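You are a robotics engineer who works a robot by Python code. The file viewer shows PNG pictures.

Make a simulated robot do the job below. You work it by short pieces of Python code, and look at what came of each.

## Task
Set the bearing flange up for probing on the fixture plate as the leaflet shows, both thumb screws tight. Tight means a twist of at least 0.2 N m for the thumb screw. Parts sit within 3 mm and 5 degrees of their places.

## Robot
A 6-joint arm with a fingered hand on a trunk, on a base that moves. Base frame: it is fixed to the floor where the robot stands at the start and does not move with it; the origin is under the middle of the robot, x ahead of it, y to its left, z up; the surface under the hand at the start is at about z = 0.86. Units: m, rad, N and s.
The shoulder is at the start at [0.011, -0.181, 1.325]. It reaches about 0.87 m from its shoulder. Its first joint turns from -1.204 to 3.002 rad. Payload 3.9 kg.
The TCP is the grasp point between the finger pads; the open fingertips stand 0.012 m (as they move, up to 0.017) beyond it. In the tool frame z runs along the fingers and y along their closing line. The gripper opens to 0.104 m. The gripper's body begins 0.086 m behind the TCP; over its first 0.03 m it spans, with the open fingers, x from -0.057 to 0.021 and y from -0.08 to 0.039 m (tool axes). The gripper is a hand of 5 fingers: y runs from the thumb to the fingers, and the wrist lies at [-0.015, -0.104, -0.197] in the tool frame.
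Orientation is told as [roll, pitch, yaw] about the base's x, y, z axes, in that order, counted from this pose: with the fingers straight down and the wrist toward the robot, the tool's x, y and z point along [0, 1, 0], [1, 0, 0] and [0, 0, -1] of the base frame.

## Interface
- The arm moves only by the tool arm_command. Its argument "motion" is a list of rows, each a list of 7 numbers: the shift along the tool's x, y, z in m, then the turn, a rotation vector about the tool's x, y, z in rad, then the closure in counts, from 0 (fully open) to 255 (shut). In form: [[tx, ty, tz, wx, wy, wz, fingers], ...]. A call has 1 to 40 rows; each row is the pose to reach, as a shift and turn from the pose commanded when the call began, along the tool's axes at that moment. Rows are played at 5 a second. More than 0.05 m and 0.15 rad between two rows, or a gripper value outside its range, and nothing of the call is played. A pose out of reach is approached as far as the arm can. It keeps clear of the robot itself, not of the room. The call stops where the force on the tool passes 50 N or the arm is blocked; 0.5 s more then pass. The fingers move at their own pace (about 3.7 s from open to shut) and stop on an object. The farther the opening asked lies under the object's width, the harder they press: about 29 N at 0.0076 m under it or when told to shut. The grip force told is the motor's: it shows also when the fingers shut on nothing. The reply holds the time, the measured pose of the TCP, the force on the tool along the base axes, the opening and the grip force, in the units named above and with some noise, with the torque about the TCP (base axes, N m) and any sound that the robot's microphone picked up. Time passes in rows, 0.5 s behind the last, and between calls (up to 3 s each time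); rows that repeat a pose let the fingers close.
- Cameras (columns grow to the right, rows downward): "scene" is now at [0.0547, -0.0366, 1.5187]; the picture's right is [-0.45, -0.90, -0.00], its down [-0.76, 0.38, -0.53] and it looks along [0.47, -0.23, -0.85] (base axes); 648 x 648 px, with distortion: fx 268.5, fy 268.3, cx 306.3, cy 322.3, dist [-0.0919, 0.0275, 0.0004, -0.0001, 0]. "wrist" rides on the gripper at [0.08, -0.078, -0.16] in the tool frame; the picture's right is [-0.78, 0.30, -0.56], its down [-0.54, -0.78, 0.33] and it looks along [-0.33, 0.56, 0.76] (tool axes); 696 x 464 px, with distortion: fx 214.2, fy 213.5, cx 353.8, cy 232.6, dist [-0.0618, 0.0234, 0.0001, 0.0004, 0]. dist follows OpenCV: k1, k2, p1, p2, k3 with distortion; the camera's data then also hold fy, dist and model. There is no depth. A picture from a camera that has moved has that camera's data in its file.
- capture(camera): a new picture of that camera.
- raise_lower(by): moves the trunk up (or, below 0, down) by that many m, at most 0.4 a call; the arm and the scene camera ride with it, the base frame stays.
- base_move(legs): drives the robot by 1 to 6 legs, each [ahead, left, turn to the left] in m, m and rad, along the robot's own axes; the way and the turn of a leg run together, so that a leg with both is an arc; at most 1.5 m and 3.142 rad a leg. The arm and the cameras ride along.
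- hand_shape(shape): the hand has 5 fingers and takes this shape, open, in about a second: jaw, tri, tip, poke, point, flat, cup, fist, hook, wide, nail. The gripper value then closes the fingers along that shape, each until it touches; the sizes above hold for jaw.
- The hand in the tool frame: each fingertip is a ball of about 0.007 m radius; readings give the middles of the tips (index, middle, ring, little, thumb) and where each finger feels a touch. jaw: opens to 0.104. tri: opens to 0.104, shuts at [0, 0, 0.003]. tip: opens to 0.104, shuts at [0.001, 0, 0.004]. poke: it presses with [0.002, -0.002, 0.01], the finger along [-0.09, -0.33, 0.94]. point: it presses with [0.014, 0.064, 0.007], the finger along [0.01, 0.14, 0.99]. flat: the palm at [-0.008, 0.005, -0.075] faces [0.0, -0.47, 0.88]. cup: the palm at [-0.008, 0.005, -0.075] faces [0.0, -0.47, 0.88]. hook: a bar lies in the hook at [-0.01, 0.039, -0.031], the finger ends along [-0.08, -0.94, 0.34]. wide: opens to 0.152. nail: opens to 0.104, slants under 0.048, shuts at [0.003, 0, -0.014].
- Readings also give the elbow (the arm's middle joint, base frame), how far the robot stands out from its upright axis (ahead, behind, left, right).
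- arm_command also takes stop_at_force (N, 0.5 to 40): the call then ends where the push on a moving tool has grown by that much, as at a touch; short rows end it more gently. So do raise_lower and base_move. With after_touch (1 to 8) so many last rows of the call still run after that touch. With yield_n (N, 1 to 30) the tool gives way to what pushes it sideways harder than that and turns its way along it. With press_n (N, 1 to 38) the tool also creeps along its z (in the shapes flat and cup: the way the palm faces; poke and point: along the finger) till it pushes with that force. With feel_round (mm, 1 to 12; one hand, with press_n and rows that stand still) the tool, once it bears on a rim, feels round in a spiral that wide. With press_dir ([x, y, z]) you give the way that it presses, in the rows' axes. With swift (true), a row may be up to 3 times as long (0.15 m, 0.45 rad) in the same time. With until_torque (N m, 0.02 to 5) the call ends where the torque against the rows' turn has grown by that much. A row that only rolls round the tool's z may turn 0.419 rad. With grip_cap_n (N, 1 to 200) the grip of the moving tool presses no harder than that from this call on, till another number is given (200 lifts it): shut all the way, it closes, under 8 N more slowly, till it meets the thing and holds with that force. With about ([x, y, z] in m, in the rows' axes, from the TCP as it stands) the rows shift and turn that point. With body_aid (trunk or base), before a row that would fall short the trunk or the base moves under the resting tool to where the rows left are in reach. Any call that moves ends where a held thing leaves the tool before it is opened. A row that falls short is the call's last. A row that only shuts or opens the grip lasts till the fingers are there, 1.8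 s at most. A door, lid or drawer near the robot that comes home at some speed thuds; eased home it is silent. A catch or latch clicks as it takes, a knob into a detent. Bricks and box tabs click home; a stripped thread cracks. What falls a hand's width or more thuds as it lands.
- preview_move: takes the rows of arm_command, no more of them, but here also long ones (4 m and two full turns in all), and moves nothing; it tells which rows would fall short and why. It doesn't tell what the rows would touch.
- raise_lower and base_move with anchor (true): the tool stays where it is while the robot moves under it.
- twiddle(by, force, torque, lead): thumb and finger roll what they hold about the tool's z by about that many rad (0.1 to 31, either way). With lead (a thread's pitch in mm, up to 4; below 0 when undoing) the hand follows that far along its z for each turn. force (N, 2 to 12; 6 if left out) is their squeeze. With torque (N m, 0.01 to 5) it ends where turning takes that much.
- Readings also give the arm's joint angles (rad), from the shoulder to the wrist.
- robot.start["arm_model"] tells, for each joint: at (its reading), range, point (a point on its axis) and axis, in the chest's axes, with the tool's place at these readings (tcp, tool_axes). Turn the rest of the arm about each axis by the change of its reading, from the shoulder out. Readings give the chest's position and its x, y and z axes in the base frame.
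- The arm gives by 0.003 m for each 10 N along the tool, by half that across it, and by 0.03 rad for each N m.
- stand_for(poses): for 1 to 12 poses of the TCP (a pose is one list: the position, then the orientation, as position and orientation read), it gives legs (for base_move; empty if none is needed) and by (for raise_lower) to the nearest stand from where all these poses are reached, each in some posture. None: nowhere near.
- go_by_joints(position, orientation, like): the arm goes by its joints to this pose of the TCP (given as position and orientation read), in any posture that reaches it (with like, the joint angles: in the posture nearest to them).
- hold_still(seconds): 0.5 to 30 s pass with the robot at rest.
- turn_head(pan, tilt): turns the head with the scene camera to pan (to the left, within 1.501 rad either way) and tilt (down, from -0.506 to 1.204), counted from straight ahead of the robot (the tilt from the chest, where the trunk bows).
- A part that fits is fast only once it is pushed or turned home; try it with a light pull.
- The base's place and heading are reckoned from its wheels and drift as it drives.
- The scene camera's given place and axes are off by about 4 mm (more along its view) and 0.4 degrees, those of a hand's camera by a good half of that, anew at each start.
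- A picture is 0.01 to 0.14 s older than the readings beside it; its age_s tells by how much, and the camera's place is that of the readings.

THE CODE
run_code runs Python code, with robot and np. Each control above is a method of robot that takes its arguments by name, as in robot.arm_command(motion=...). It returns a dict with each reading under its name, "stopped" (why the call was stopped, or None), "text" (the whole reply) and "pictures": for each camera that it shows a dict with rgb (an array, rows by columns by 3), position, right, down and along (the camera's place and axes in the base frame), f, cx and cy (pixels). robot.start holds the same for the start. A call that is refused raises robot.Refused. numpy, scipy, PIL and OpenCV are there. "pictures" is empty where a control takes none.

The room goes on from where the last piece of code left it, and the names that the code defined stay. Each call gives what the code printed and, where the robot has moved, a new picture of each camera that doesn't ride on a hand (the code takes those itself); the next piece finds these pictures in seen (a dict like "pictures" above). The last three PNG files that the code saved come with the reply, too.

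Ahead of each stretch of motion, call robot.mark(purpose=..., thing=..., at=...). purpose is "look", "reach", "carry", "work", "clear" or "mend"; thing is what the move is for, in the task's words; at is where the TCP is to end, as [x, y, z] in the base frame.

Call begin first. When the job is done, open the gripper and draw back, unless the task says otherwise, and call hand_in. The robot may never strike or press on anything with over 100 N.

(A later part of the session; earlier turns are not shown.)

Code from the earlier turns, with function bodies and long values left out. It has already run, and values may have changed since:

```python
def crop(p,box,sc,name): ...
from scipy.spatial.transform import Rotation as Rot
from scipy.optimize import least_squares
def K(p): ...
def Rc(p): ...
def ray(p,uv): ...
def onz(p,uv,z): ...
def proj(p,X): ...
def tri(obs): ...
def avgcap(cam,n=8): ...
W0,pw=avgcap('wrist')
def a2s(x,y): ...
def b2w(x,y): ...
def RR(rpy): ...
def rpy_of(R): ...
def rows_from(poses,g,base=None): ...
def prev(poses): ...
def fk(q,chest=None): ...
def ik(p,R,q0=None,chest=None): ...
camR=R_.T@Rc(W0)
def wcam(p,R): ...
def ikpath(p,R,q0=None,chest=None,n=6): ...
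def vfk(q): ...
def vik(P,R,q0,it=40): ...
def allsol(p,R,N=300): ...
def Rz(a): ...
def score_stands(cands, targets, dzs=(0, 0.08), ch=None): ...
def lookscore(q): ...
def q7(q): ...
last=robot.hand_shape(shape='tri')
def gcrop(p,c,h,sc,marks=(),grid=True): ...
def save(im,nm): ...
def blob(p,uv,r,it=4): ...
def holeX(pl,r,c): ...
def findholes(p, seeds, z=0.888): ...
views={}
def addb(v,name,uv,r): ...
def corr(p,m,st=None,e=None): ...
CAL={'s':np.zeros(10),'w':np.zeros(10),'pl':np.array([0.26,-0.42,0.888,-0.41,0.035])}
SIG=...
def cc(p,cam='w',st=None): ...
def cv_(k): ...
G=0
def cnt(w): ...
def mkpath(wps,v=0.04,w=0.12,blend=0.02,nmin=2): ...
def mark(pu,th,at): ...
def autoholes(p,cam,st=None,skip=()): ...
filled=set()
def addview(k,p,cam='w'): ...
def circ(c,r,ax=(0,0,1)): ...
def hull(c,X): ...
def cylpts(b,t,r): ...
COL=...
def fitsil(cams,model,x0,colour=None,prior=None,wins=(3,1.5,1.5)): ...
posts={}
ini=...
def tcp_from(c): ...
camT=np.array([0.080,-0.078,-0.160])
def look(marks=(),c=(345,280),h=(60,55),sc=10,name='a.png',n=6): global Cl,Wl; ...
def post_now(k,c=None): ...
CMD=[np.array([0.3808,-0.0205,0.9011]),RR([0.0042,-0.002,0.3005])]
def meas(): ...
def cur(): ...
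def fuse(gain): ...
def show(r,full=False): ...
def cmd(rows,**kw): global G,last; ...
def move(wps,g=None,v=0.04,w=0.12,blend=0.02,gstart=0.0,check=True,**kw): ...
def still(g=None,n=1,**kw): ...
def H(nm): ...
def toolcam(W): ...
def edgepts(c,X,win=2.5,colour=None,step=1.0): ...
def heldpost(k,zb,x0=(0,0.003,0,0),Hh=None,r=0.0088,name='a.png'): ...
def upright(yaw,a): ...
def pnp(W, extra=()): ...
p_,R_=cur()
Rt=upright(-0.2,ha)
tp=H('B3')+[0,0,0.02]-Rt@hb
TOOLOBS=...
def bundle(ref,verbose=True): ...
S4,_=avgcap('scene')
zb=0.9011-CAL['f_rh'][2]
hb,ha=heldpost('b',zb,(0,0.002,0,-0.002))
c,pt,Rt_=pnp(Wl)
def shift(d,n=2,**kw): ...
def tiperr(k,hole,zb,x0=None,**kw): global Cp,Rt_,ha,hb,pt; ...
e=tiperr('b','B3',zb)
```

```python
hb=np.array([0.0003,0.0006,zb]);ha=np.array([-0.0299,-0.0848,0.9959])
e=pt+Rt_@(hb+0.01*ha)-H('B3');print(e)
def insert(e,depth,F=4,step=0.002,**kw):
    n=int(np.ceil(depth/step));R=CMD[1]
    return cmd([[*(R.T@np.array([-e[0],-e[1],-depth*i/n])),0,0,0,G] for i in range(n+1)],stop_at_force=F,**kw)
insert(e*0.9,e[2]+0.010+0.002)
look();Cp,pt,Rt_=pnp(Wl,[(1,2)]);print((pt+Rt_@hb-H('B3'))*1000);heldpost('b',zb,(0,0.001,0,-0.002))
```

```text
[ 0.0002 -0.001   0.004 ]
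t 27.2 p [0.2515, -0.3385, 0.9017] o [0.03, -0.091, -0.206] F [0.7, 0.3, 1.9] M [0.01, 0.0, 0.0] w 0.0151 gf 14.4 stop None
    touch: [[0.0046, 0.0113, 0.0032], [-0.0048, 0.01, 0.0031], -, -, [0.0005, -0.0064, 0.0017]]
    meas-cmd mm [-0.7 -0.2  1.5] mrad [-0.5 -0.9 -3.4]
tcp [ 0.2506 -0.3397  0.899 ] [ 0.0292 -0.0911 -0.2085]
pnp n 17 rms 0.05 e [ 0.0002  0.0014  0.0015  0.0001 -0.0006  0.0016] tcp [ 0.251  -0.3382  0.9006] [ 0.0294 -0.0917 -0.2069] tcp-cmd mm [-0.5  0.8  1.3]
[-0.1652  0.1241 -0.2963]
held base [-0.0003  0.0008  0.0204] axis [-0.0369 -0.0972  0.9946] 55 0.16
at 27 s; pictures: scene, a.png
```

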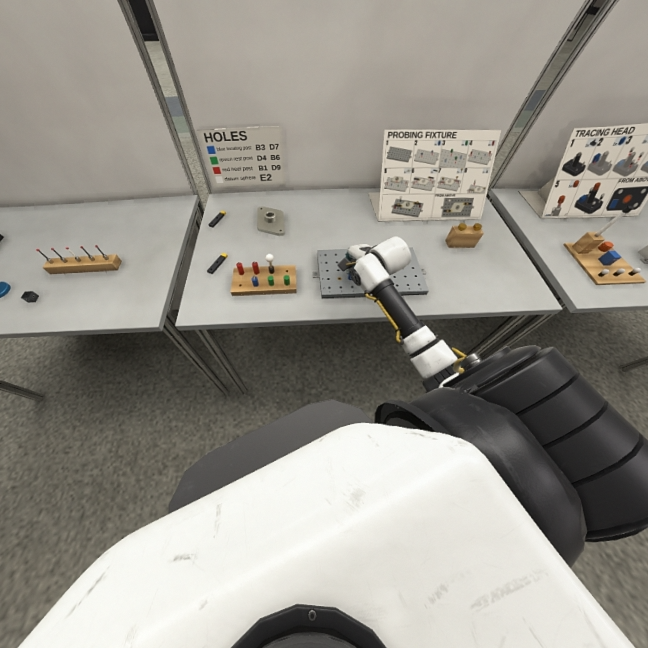

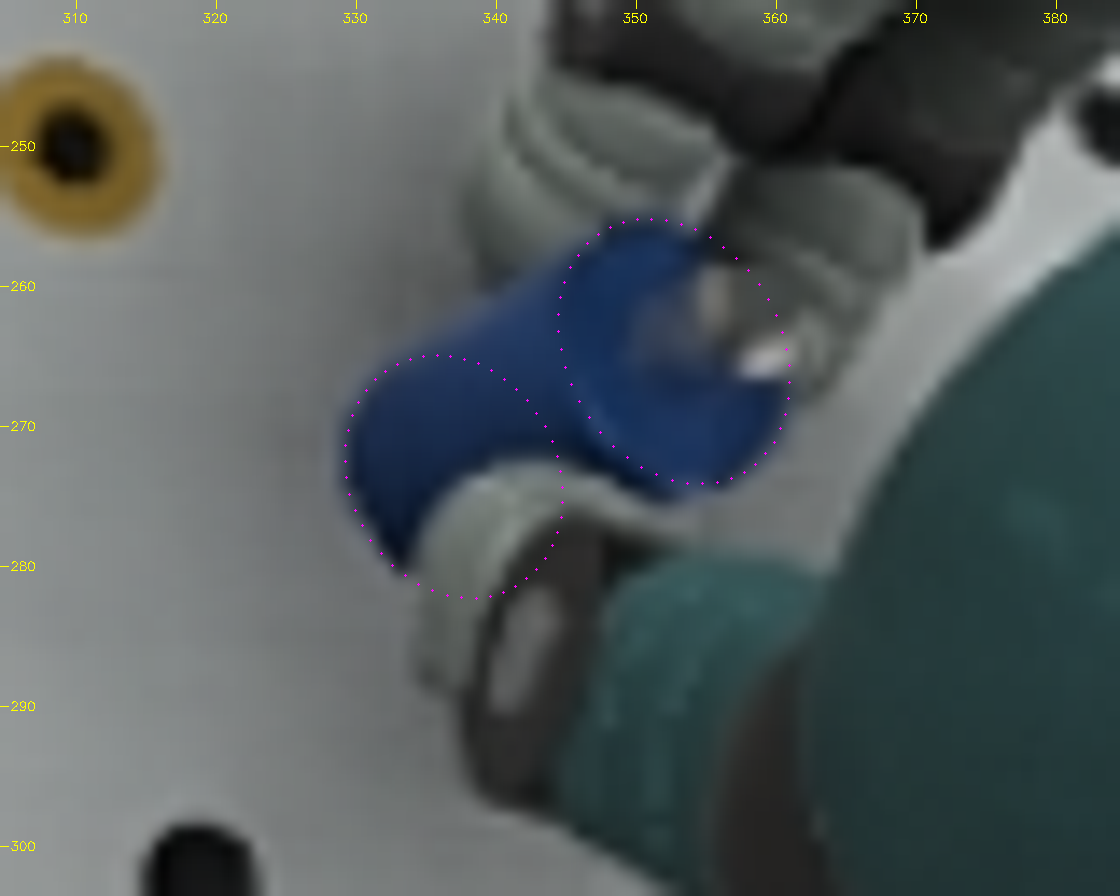

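```python
mark('work','blue locating post',CMD[0])
def dz(zs,**kw):
    R=CMD[1];return cmd([[*(R.T@np.array([0,0,z])),0,0,0,G] for z in zs],**kw)
dz([-0.0015,-0.003,-0.003,-0.003])
look();Cp,pt,Rt_=pnp(Wl,[(1,2)]);print((pt+Rt_@hb-H('B3'))*1000);heldpost('b',zb,(0,0.001,0,-0.002))
dz([0.003,0.005,0.0065,0.0065,0.0065])
look();Cp,pt,Rt_=pnp(Wl,[(1,2)]);print((pt+Rt_@hb-H('B3'))*1000);heldpost('b',zb,(0,0.001,0,-0.002),name='b.png')
```

```text
t 28.2 p [0.2511, -0.3388, 0.8999] o [0.032, -0.099, -0.206] F [-2.9, 2.5, 6.1] M [-0.04, 0.01, -0.05] w 0.0149 gf 19.7 stop None
    mean force: [-0.88, 2.18, 5.94]
    touch: [[0.0068, 0.0101, 0.0026], [-0.0054, 0.0091, 0.0019], -, -, [0.0016, -0.0058, 0.0019]]
    meas-cmd mm [-0.4  0.5  3. ] mrad [-0.6 -7.9 -2.5]
tcp [ 0.2512 -0.338   0.8986] [ 0.0297 -0.0973 -0.2088]
pnp n 19 rms 0.06 e [-0.0006 -0.0008  0.0008  0.0005 -0.0013  0.0024] tcp [ 0.251  -0.3386  0.8995] [ 0.0305 -0.0985 -0.2065] tcp-cmd mm [-0.5  0.2  2.5]
[-0.0705 -0.3503 -1.3546]
held base [-0.0003  0.0012  0.0204] axis [-0.0275 -0.1231  0.992 ] 59 0.17
t 29.6 p [0.2514, -0.3383, 0.9036] o [0.03, -0.09, -0.206] F [-0.9, 1.4, -0.9] M [0.03, 0.05, 0.02] w 0.0146 gf 12.7 stop None
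    mean force: [-0.6, 1.17, -0.82]
    touch: [[0.0057, 0.0103, 0.0029], [-0.0046, 0.0091, 0.002], -, -, [0.0006, -0.0064, 0.0022]]
    meas-cmd mm [-0.6  0.6 -0.5] mrad [ 0.1  1.1 -1.8]
tcp [ 0.2503 -0.3381  0.9024] [ 0.0298 -0.0923 -0.2084]
pnp n 20 rms 0.04 e [ 0.0009 -0.0013  0.0002  0.0009 -0.0004  0.0014] tcp [ 0.2513 -0.3392  0.9025] [ 0.0307 -0.0925 -0.2071] tcp-cmd mm [ 0.  -0.6 -0.8]
[ 0.1377 -0.9253  1.6598]
held base [0.0006 0.0003 0.0204] axis [ 0.0079 -0.1014  0.9948] 56 0.16
at 30 s; pictures: scene, a.png, b.png
```

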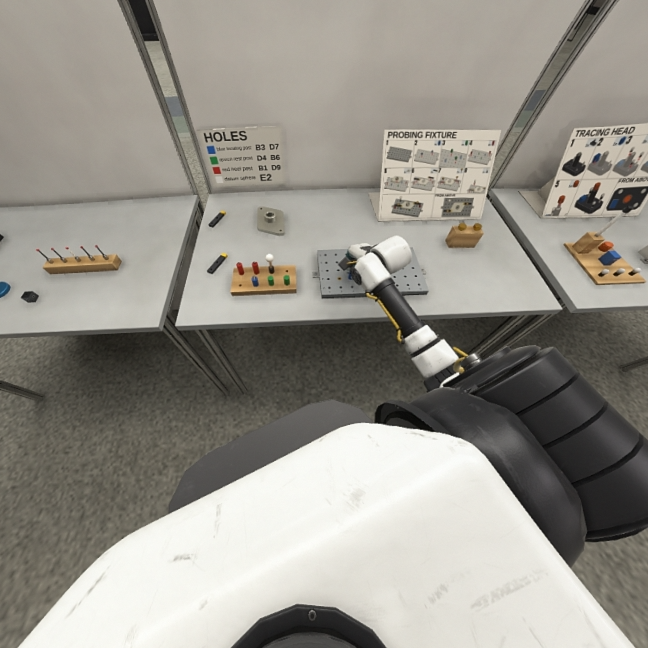

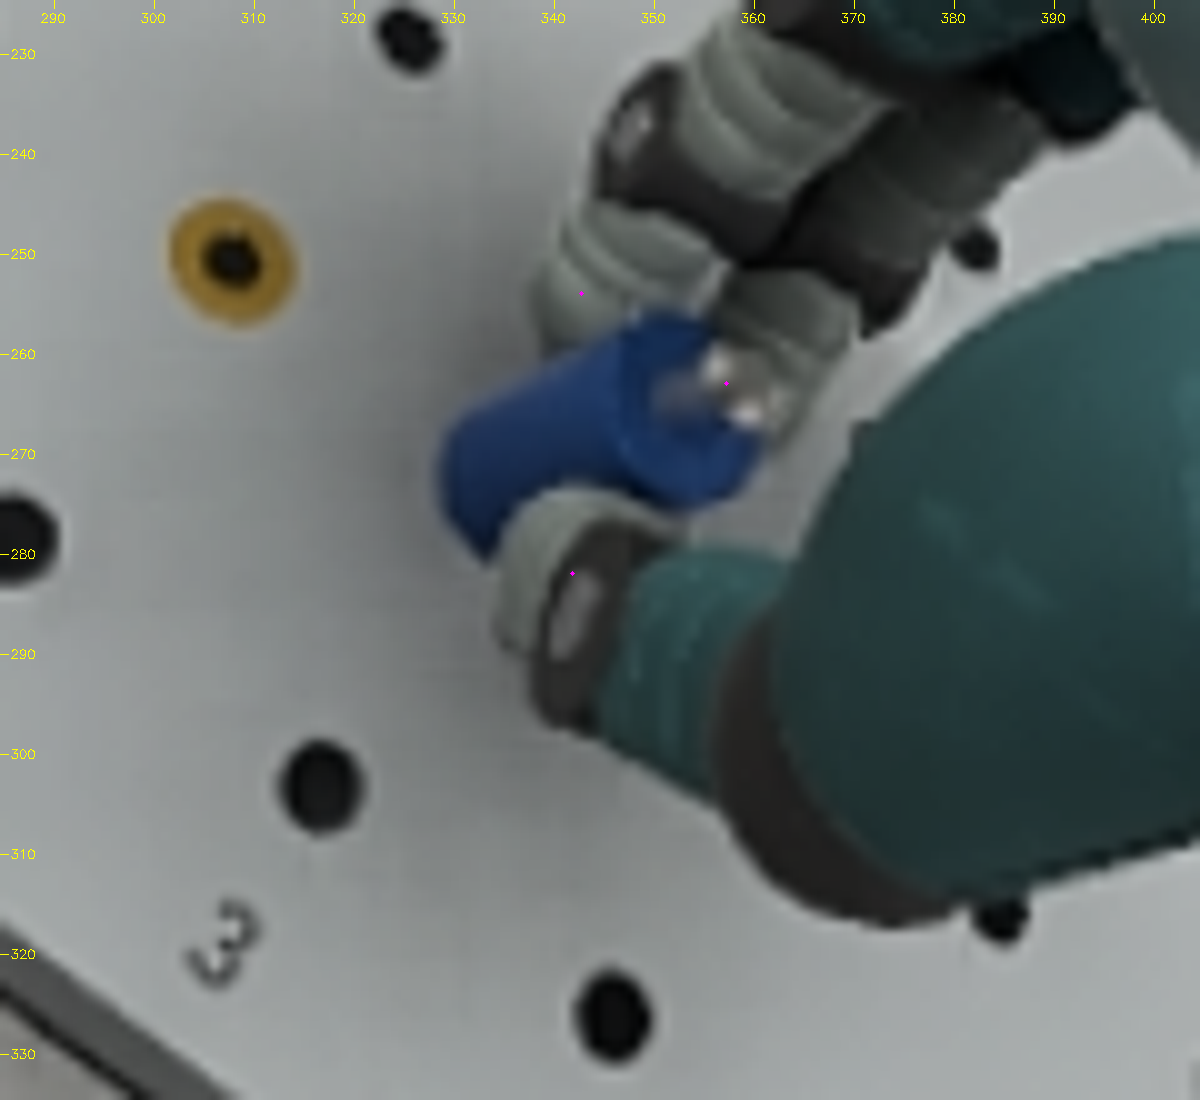

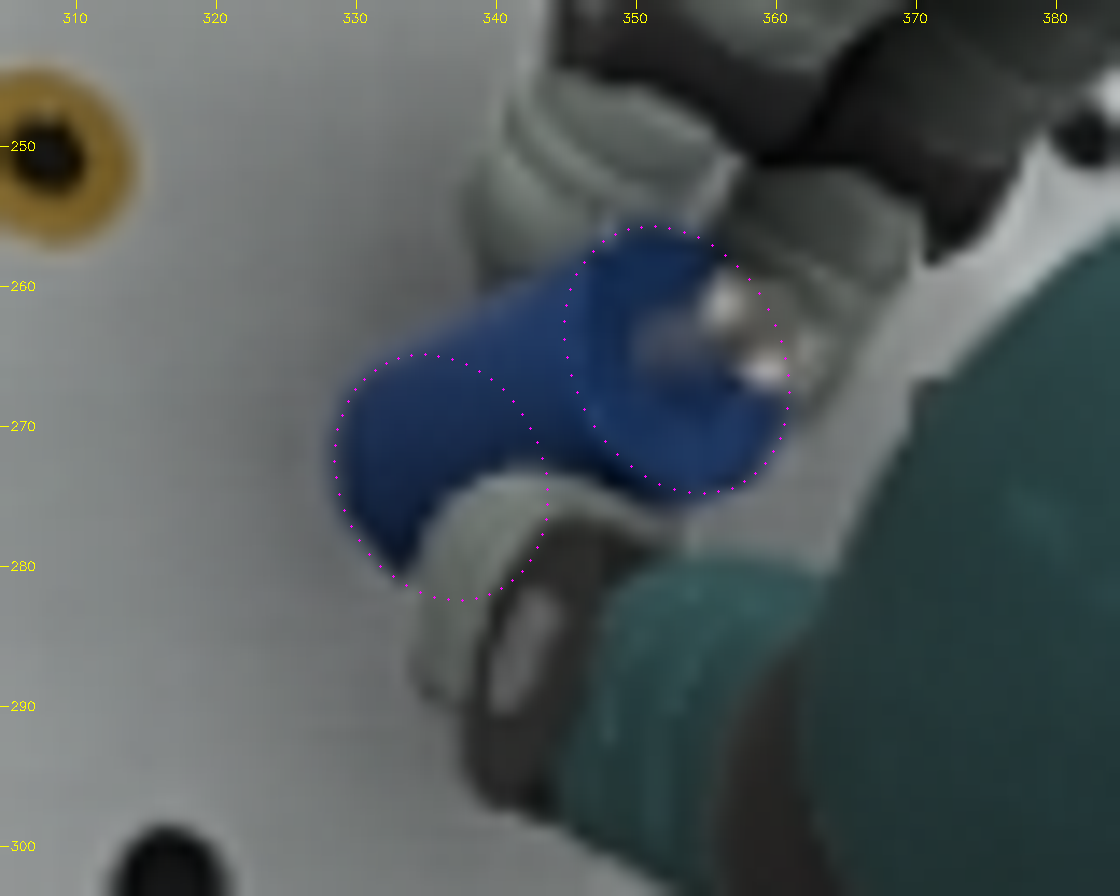

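```python
dz([-0.003,-0.006,-0.008,-0.010,-0.010,-0.010])
look();Cp,pt,Rt_=pnp(Wl,[(1,2)]);print((pt+Rt_@hb-H('B3'))*1000)
md=lambda x:cylpts(H('B3')+[x[0],x[1],0],H('B3')+[x[2],x[3],0.028],0.0088)
x,E,e=fitsil([Cp],md,np.zeros(4),COL['b']);print(x*1000,e)
save(gcrop(Wl,(345,272),(40,32),14,[proj(Cp,md(np.zeros(4)))]),'a.png')
```

```text
t 31.0 p [0.2516, -0.3386, 0.8988] o [0.029, -0.103, -0.204] F [-3.6, 0.4, 10.0] M [-0.02, 0.0, -0.01] w 0.0146 gf 19.2 stop None
    mean force: [-2.15, 0.61, 10.57]
    touch: [[0.0062, 0.0102, 0.0036], [-0.0051, 0.0084, 0.0062], -, -, [0.001, -0.0056, 0.002]]
    meas-cmd mm [ 0.  -0.6  5.2] mrad [ -4.3 -10.3   0.4]
tcp [ 0.251  -0.3398  0.8983] [ 0.0268 -0.103  -0.2065]
pnp n 19 rms 0.05 e [ 0.0001  0.0013  0.0009  0.0001 -0.0011  0.0002] tcp [ 0.2513 -0.3385  0.8993] [ 0.0271 -0.1041 -0.2064] tcp-cmd mm [0.  0.3 4.6]
[ 0.3747 -0.323  -1.5435]
[ 0.0126 -0.5083 -0.0456  0.147 ] 0.19636086050995552
at 31 s; pictures: scene, a.png
```

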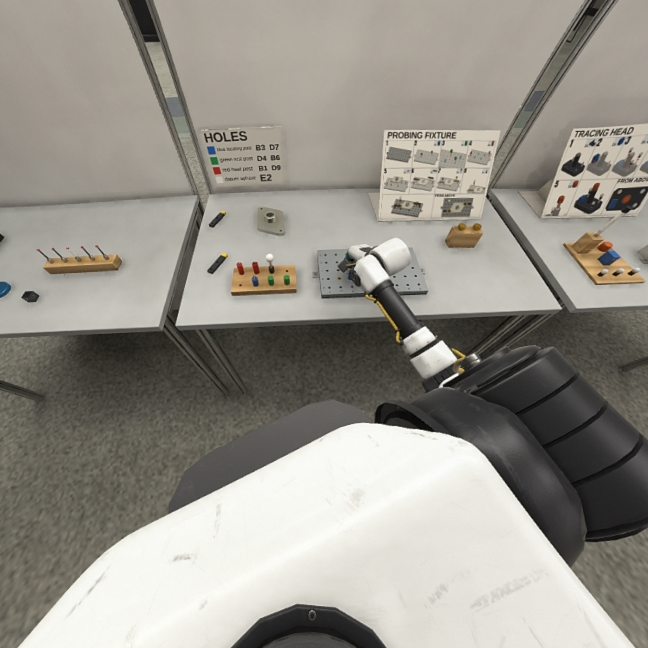

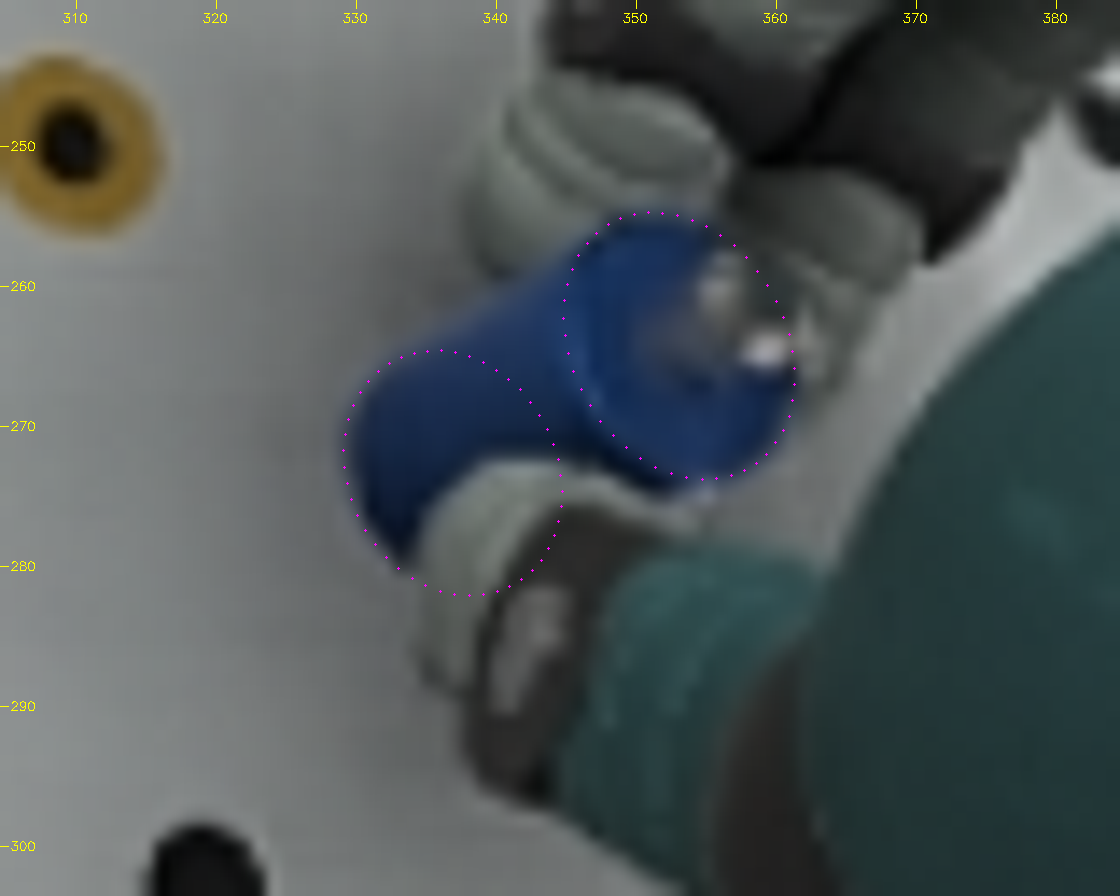

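```python
CMD[0][2]=0.8933
dz([0.004,0.007,0.0088,0.0088,0.0088])
look();Cp,pt,Rt_=pnp(Wl,[(1,2)]);print((pt+Rt_@hb-H('B3'))*1000)
```

```text
t 32.3 p [0.2518, -0.3381, 0.8997] o [0.029, -0.093, -0.206] F [0.4, -0.6, -1.0] M [0.0, -0.02, -0.01] w 0.014 gf 12.7 stop None
    mean force: [0.05, 0.95, -0.27]
    touch: [[0.0058, 0.0099, 0.0033], [-0.0047, 0.0092, 0.0019], -, -, [0.0, -0.0063, 0.0028]]
    meas-cmd mm [ 0.1  0.5 -1.5] mrad [ 0.2  1.4 -1.5]
tcp [ 0.2511 -0.3385  0.9016] [ 0.0298 -0.0937 -0.2084]
pnp n 20 rms 0.05 e [-0.0002 -0.0006 -0.0003  0.0004  0.0002  0.0015] tcp [ 0.251  -0.3389  0.9012] [ 0.0302 -0.0934 -0.2069] tcp-cmd mm [-0.3 -0.2 -0.5]
[-0.143  -0.591   0.3433]
at 32 s; pictures: scene, a.png
```

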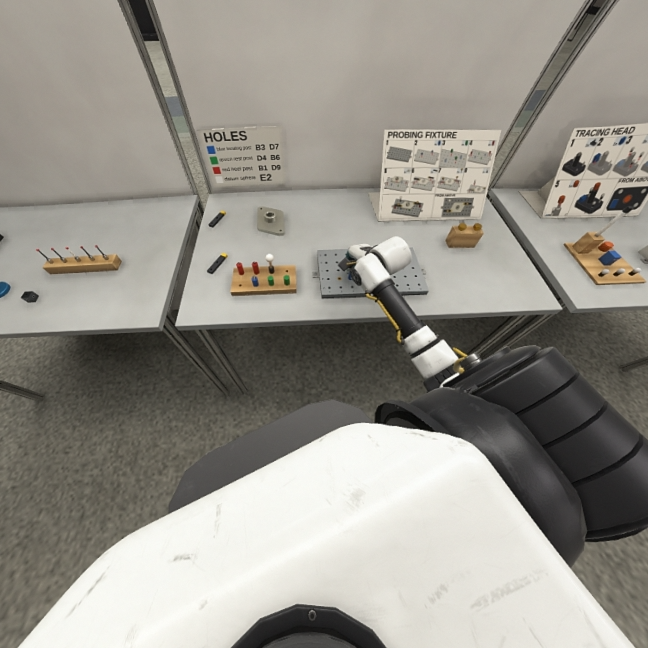

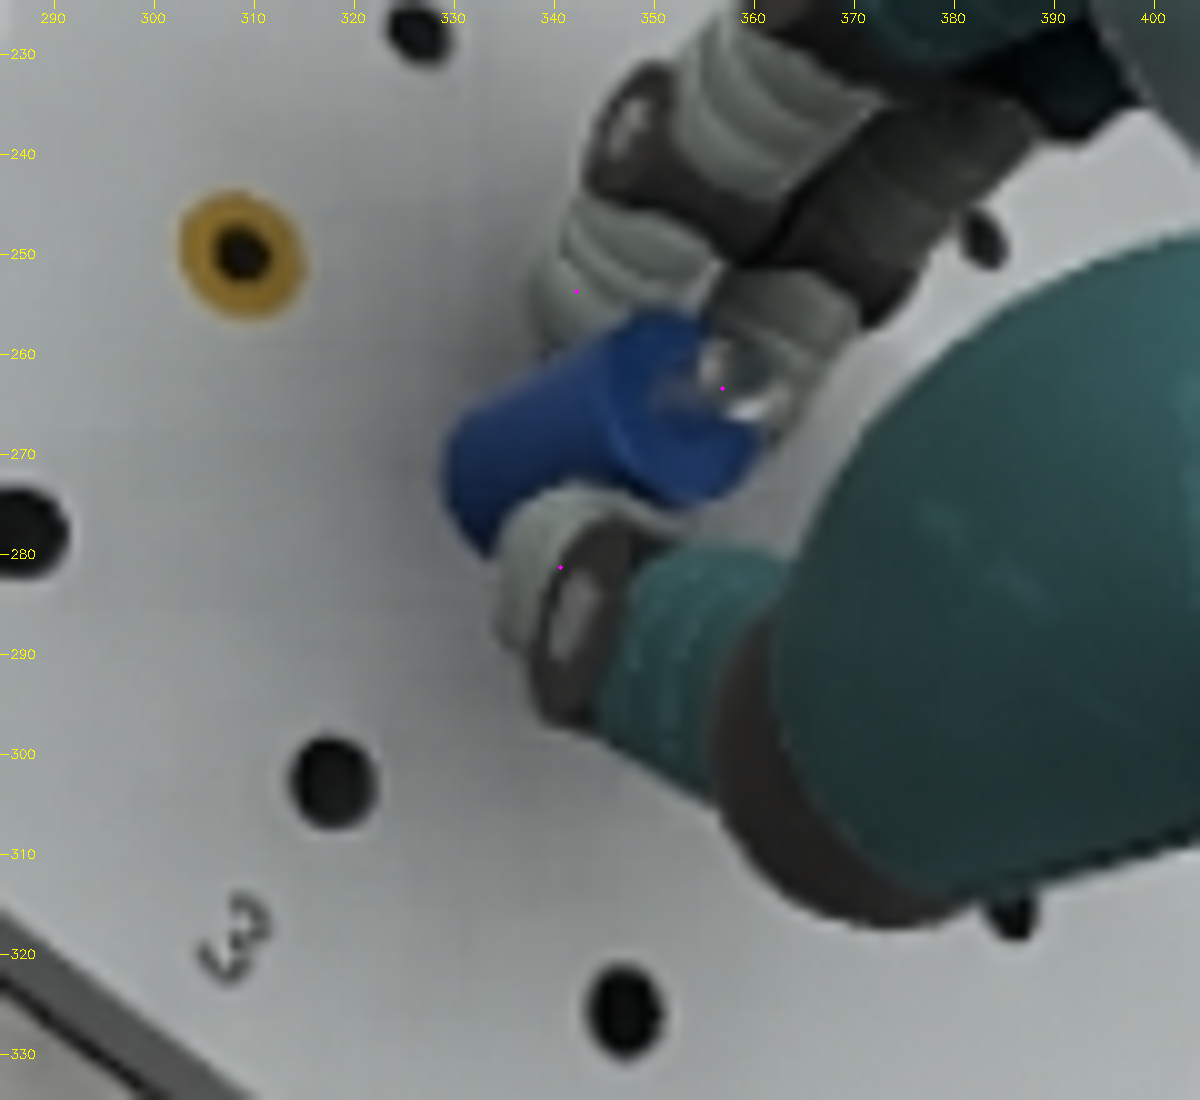

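```python
def release_and(wps,gopen,g=None,**kw):
    ps=mkpath(wps,blend=0.02);g=gopen if g is None else g
    gs=gopen+(g-gopen)*np.clip((np.linspace(0,1,len(ps)+1)[1:]-0.3)/0.4,0,1)
    rows=[[0,0,0,0,0,0,gopen]]+rows_from(ps,gs)
    t=robot.preview_move(motion=rows)['text']
    if 'would fall short: row' in t: raise RuntimeError(t)
    return cmd(rows,**kw)
# refit rack posts with the present calibration
ZR=CAL['f_rh'][2];cams=[cv_(k) for k in('W2','W3')]
for k in ini:
    Hh=0.0385 if k[0]=='r' else 0.028
    posts[k]=fitsil(cams,lambda x:cylpts([x[0],x[1],ZR],[x[0],x[1],ZR+Hh],0.0088),posts[k],COL[k[0]])[0];print(k,posts[k])
GO=np.array([0.0004,0.0024,0])
filled.add((1,2))
p_,R_=cur();o=[0,0,0.55];tp=np.r_[posts['b2'],0.932]-RR(o)@GO
mark('clear','blue locating post',p_+[0,0,0.06]);still(cnt(0.031))
mark('reach','blue locating post',[*tp[:2],0.902])
move([(p_+[0,0,0.07],R_),(np.r_[tp[:2],0.975],o),(tp,o)])
look(c=(355,285),h=(80,70),sc=8);x=post_now('b2');pm,Rm=tcp_from(Wl);print(Rm.T@(np.r_[x,0.902]-pm)-GO)
```

```text
b1 [ 0.3797 -0.0202]
b2 [ 0.361  -0.0641]
g1 [ 0.3419 -0.1079]
g2 [ 0.323  -0.1519]
r1 [ 0.4258 -0.04  ]
r2 [ 0.4071 -0.0837]
t 33.7 p [0.2517, -0.3382, 0.8998] o [0.029, -0.093, -0.206] F [-0.7, -0.7, 0.5] M [0.0, 0.0, 0.01] w 0.0315 gf 0.1 stop None
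    mean force: [0.23, -0.04, 0.08]
    meas-cmd mm [ 0.   0.3 -1. ] mrad [ 0.1  1.  -1.1]
t 36.8 p [0.3574, -0.0652, 0.9322] o [0.002, 0.004, 0.549] F [-0.1, 0.4, -0.8] M [0.0, 0.0, -0.01] w 0.0314 gf 0.0 stop None
    meas-cmd mm [-1.   0.4 -0.7] mrad [-1.3  3.9 -2. ]
tcp [ 0.3588 -0.0653  0.9304] [-0.0002  0.0041  0.5471]
b2 [ 0.3612 -0.0635] 60 0.26
[-0.0001  0.0007  0.0284]
at 37 s; pictures: scene, a.png
```

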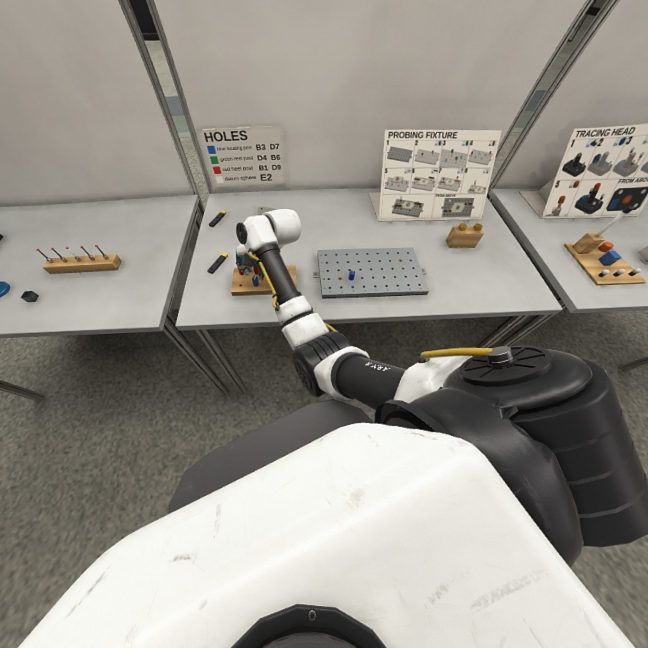

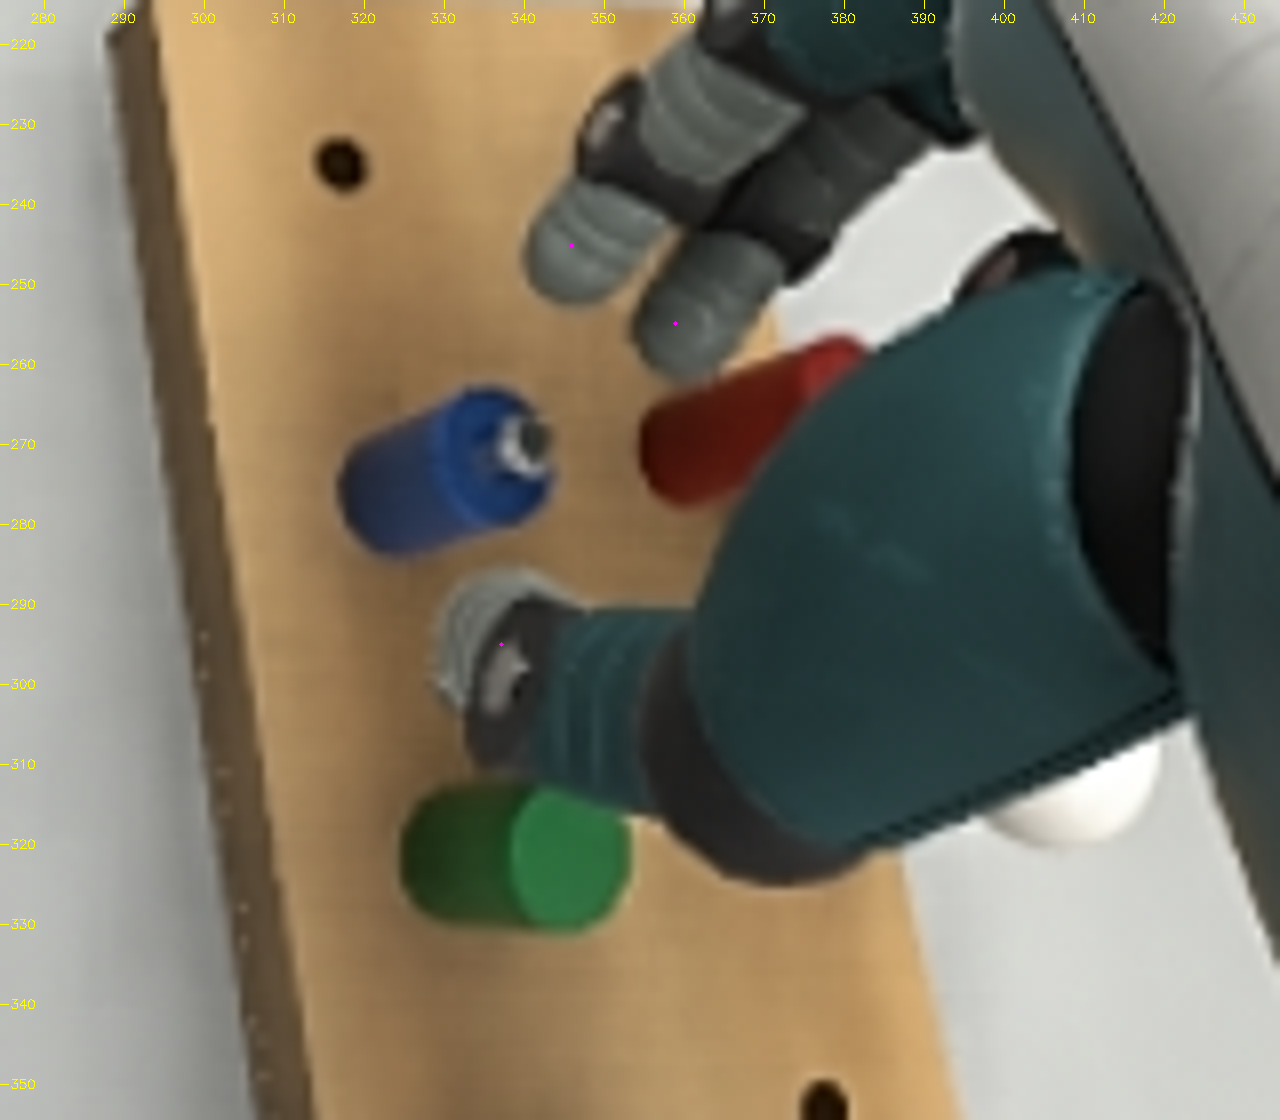

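```python
def cmdcam(W):
    d=dict(W);d['position']=CMD[0]+CMD[1]@camT;d['right'],d['down'],d['along']=(CMD[1]@Rot.from_matrix(camR).as_matrix()).T;return cc(d)
def descend(k,z):
    x=post_now(k,cmdcam(Wl));e=CMD[0]+CMD[1]@GO-np.r_[x,z];print('e',e)
    insert(e,e[2],F=3,step=0.006)
    look();x=post_now(k,cmdcam(Wl));e=CMD[0]+CMD[1]@GO-np.r_[x,z];print('e tool',CMD[1].T@e);return e
def grip(e,w=0.0095,cap=20):
    d=-CMD[1].T@(e*[1,1,0])
    if np.linalg.norm(d)<0.0004: d*=0
    cmd([[*d,0,0,0,cnt(w+0.013)],[*d,0,0,0,cnt(w)],[*d,0,0,0,cnt(w)]],grip_cap_n=cap)
e=descend('b2',0.9015)
if not last['stopped'] and np.abs(e).max()<0.003:
    grip(e);look();zb=CMD[0][2]-ZR;hb,ha=heldpost('b',zb,(0,0.002,0,0))
```

```text
b2 [ 0.3621 -0.0638] 57 0.22
e [-0.0014 -0.0002  0.0303]
t 39.4 p [0.3609, -0.0647, 0.9028] o [0.0, 0.004, 0.549] F [0.7, 0.6, -0.5] M [0.04, -0.01, 0.02] w 0.0314 gf 0.1 stop None
    meas-cmd mm [0.1 0.1 0.7] mrad [-1.6  1.3 -1.8]
tcp [ 0.3597 -0.0659  0.9015] [-0.001   0.0019  0.5465]
b2 [ 0.3618 -0.0641] 68 0.13
e tool [ 0.0001  0.0005 -0.0002]
t 41.4 p [0.3604, -0.065, 0.9015] o [0.0, 0.004, 0.549] F [0.7, -0.1, 0.7] M [0.02, -0.03, 0.01] w 0.0109 gf 5.8 stop None
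    mean force: [0.23, 0.27, -0.22]
    touch: [[0.0058, 0.0092, 0.0045], [-0.0053, 0.008, 0.0033], -, -, [0.0, -0.0076, 0.0025]]
    meas-cmd mm [ 0.3  0.8 -0.6] mrad [-0.8  1.2 -1.8]
tcp [ 0.3599 -0.0648  0.9006] [-0.      0.0019  0.5456]
held base [-0.0001  0.0021  0.0208] axis [-0.0406  0.0309  0.9987] 43 0.09
at 41 s; pictures: scene, a.png
```

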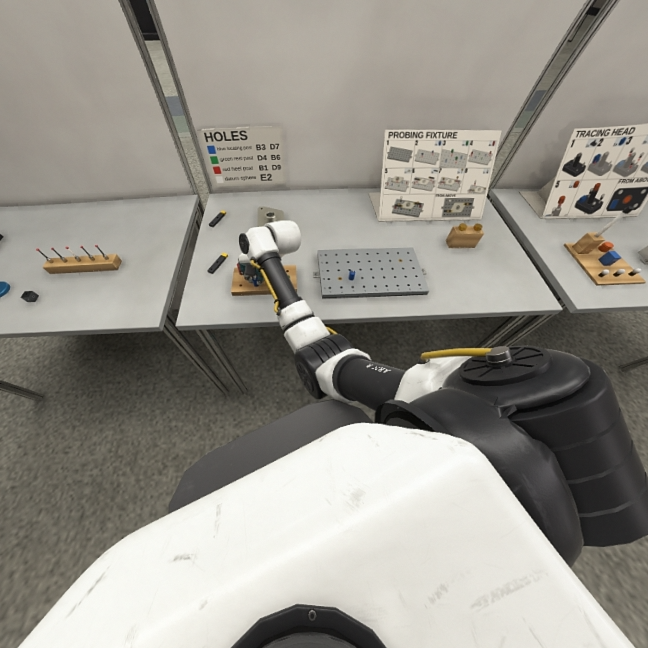

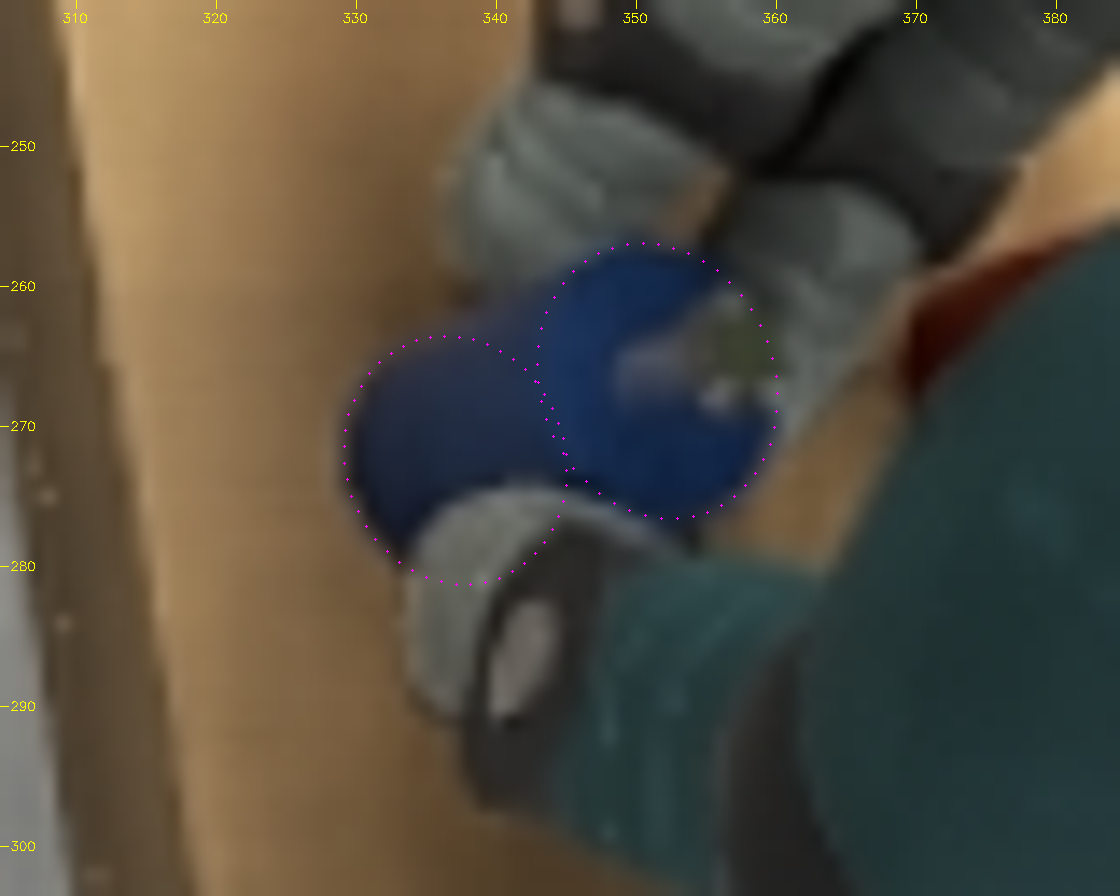

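```python
def carry_post(k,hole,yaw,thing,zt=0.98,via=(0,0)):
    p_,R_=cur();Rt=upright(yaw,ha);tp=H(hole)+[0,0,0.019]-Rt@hb
    mark('carry',thing,tp-[0,0,0.019])
    move([(np.r_[p_[:2],p_[2]+0.03],R_),(np.r_[p_[:2]+via,zt],R_),(np.r_[tp[:2],zt-0.01],Rt),(tp,Rt)])
def heldpost(k,zb,x0=(0,0.002,0,0),Hh=None,r=0.0088,name='a.png'):
    Hh=Hh or (0.0385 if k[0]=='r' else 0.028);c=toolcam(Wl)
    def geo(x): a=np.array([x[2]/Hh,x[3]/Hh,1]);a/=np.linalg.norm(a);return np.array([x[0],x[1],zb]),a
    def md(x): b,a=geo(x);return cylpts(b,b-a*Hh,r)
    x,E,e=fitsil([c],md,x0,COL[k[0]],wins=(2.5,1.2,1.0));b,a=geo(x)
    print('held base',b,'axis',a,len(E[0]),e.round(2))
    im=gcrop(Wl,(345,272),(40,32),14,[proj(c,md(x))]);save(im,name);return b,a
ha=ha*[0.5,0.5,1];ha/=np.linalg.norm(ha)
carry_post('b','D7',-0.3,'blue locating post')
e=tiperr('b','D7',zb)
```

```text
t 45.5 p [0.2613, -0.4941, 0.9206] o [0.017, 0.012, -0.297] F [1.0, 0.2, 0.5] M [0.02, 0.03, 0.02] w 0.0109 gf 6.7 stop None
    touch: [[0.006, 0.0088, 0.0044], [-0.0064, 0.0076, 0.0035], -, -, [-0.0003, -0.008, 0.0024]]
    meas-cmd mm [0.7 0.4 0.1] mrad [-3.  -2.6  2.5]
tcp [ 0.2617 -0.493   0.9206] [ 0.0195  0.0123 -0.2978]
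held base [0.0002 0.0021 0.0208] axis [-0.0025  0.0439  0.999 ] 52 0.16
pnp n 24 rms 0.04 e [-0.0006 -0.0017 -0.0009  0.0007 -0.0012  0.0007] tcp [ 0.2613 -0.4945  0.9197] [ 0.0205  0.0114 -0.2972] tcp-cmd mm [ 0.4 -0.7 -0.8]
tip err mm [ 1.0427 -0.2667  8.2593] [ 0.0364  0.0077 -0.9993]
at 45 s; pictures: scene, a.png
```

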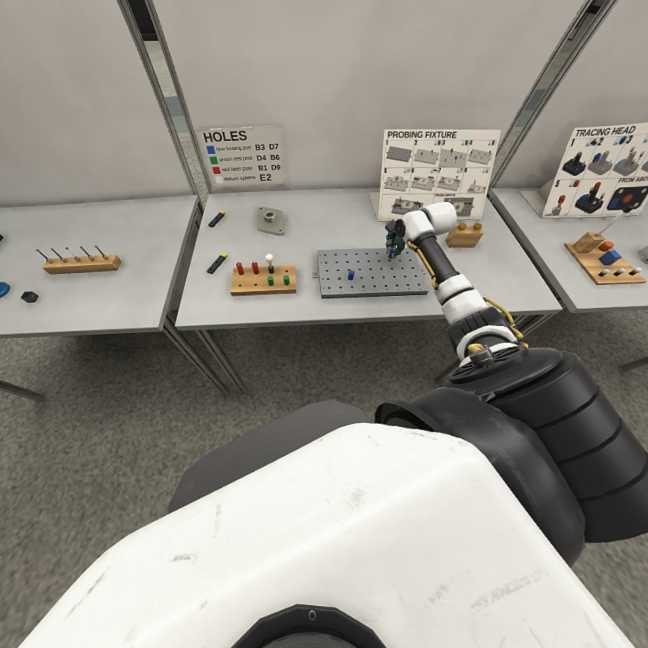

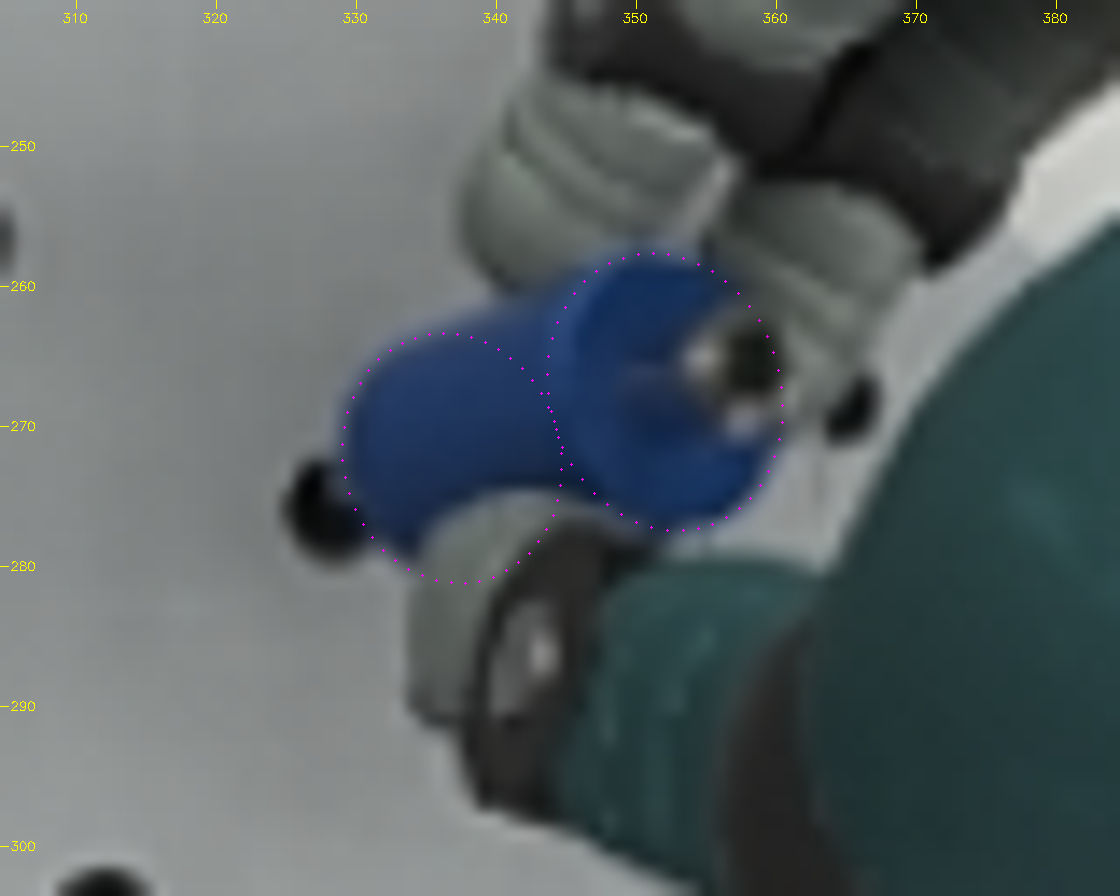

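```python
addview('W5',Wl)
def seated(k,hole):
    global Cp,pt,Rt_
    Hh=0.0385 if k[0]=='r' else 0.028
    look();Cp,pt,Rt_=pnp(Wl,[('ABCDE'.index(hole[0]),int(hole[1])-1)]);b=pt+Rt_@hb-H(hole);print('base mm',b*1000)
    md=lambda x:cylpts(H(hole)+[x[0],x[1],0],H(hole)+[x[2],x[3],Hh],0.0088)
    x,E,e=fitsil([Cp],md,np.zeros(4),COL[k[0]]);print('fit',x*1000,e)
    save(gcrop(Wl,(345,272),(40,32),14,[proj(Cp,md(np.zeros(4)))]),'a.png');return b
insert(e,e[2]+0.010+0.003,step=0.003);b=seated('b','D7')
```

```text
W5 24 holes
t 47.8 p [0.2611, -0.4938, 0.9006] o [0.021, 0.012, -0.295] F [1.0, -1.6, 1.7] M [0.03, -0.03, 0.02] w 0.0112 gf 4.9 stop None
    touch: [[0.0061, 0.0094, 0.0036], [-0.0047, 0.0088, 0.005], -, -, [0.0001, -0.0074, 0.003]]
    meas-cmd mm [ 1.2 -0.1  1.1] mrad [ 0.  -2.4  2.9]
tcp [ 0.2612 -0.4936  0.9001] [ 0.0201  0.0128 -0.2977]
pnp n 33 rms 0.06 e [-0.0006 -0.0003  0.0008 -0.0007 -0.0024  0.001 ] tcp [ 0.2611 -0.4939  0.9011] [ 0.0201  0.0103 -0.2968] tcp-cmd mm [ 0.9 -0.3  1.6]
base mm [ 0.4556  0.268  -0.359 ]
fit [-0.3863  0.0162 -0.0608  0.1181] 0.15906359194749078
at 48 s; pictures: scene, a.png
```

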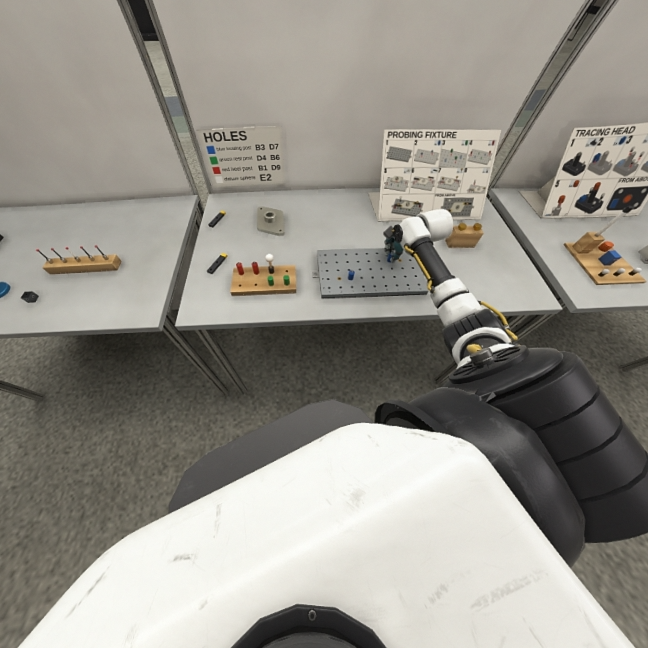

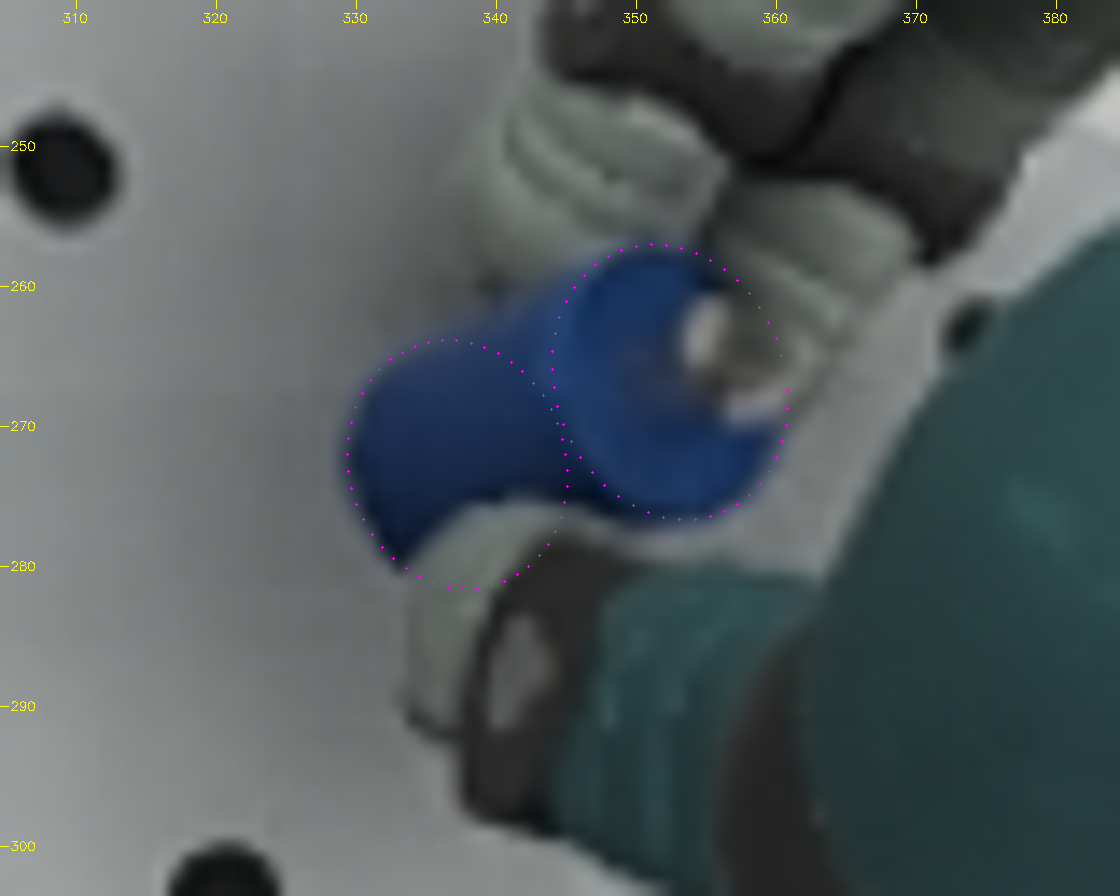

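```python
filled.add((3,6));GO=np.array([0.0003,0.0017,0])
def leave_to(k,o,th0,th1,z=0.932,zt=0.975):
    p_,R_=cur();Rn=RR(o) if np.ndim(o)==1 else o;tp=np.r_[posts[k],z]-Rn@GO
    mark('clear',th0,p_+[0,0,0.06]);still(cnt(0.031))
    mark('reach',th1,[*tp[:2],z-0.03])
    move([(np.r_[p_[:2],zt-0.005],R_),(np.r_[tp[:2],zt],Rn),(tp,Rn)])
    look(c=(355,285),h=(80,70),sc=8)
leave_to('g2',[0,0,-0.3],'blue locating post','green rest post')
# sphere size and place
def sph(c,r):
    a=np.arange(400)+.5;ph=np.arccos(1-2*a/400);th=np.pi*(1+5**.5)*a;return np.array(c)+r*np.c_[np.cos(th)*np.sin(ph),np.sin(th)*np.sin(ph),np.cos(ph)]
x,E,e=fitsil([cv_('S0'),cv_('W0'),cv_('W2'),cv_('W3')],lambda x:sph(x[:3],x[3]),[0.388,-0.128,0.944,0.011]);print(x,[len(a) for a in E],e);SP=x
for k,z,oo in [('g1',0.902,[-0.9,-1.1,-1.3,-1.5,1.5,1.8]),('r1',0.912,[-0.2,0,0.3,0.6]),('r2',0.912,[0,0.3,0.5])]:
    for y in oo: print(k,y,prev([([*posts[k],0.98],[0,0,y]),([*posts[k],z],[0,0,y])]).split('\n')[0][:170])
```

```text
t 49.1 p [0.2621, -0.4935, 0.8991] o [0.021, 0.016, -0.295] F [-0.2, -0.3, -1.1] M [0.02, 0.0, -0.01] w 0.0313 gf 0.1 stop None
    mean force: [0.05, -0.36, 1.0]
    meas-cmd mm [ 1.   0.2 -0.9] mrad [0.5 1.3 1.9]
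t 52.3 p [0.3198, -0.1518, 0.9337] o [0.002, 0.006, -0.301] F [-0.2, 0.0, -1.0] M [0.03, 0.02, 0.0] w 0.0313 gf 0.0 stop None
    meas-cmd mm [-1.5 -0.5  0.9] mrad [ 3.2  5.1 -1.3]
tcp [ 0.3198 -0.1525  0.9321] [ 0.0012  0.0056 -0.3015]
[ 0.3883 -0.128   0.9405  0.0123] [29, 129, 18, 65] 0.2850975148518273
g1 -0.9 would fall short: row 1, 2 (row 1: the arm would meet the robot's body; short by 0.044 m and 0.384 rad; another posture of the arm reaches the last pose; with body_aid th
g1 -1.1 would fall short: row 1, 2 (row 1: the arm would meet the robot's body; short by 0.047 m and 0.559 rad; another posture of the arm reaches the last pose; with body_aid th
g1 -1.3 would fall short: row 1, 2 (row 1: the arm would meet the robot's body; short by 0.05 m and 0.75 rad; another posture of the arm reaches the last pose; with body_aid the 
g1 -1.5 would fall short: row 1, 2 (row 1: the arm would meet the robot's body; short by 0.051 m and 0.925 rad; another posture of the arm reaches the last pose; with body_aid th
g1 1.5 every row is in reach
g1 1.8 would fall short: row 2 (row 2: the arm is stretched; short by 0.015 m and 0.0 rad; the last pose is in reach with the trunk moved by -0.15 m; with body_aid the robot loo
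r1 -0.2 every row is in reach
r1 0 every row is in reach
r1 0.3 every row is in reach
r1 0.6 every row is in reach
r2 0 every row is in reach
r2 0.3 every row is in reach
r2 0.5 every row is in reach
at 52 s; pictures: scene, a.png
```

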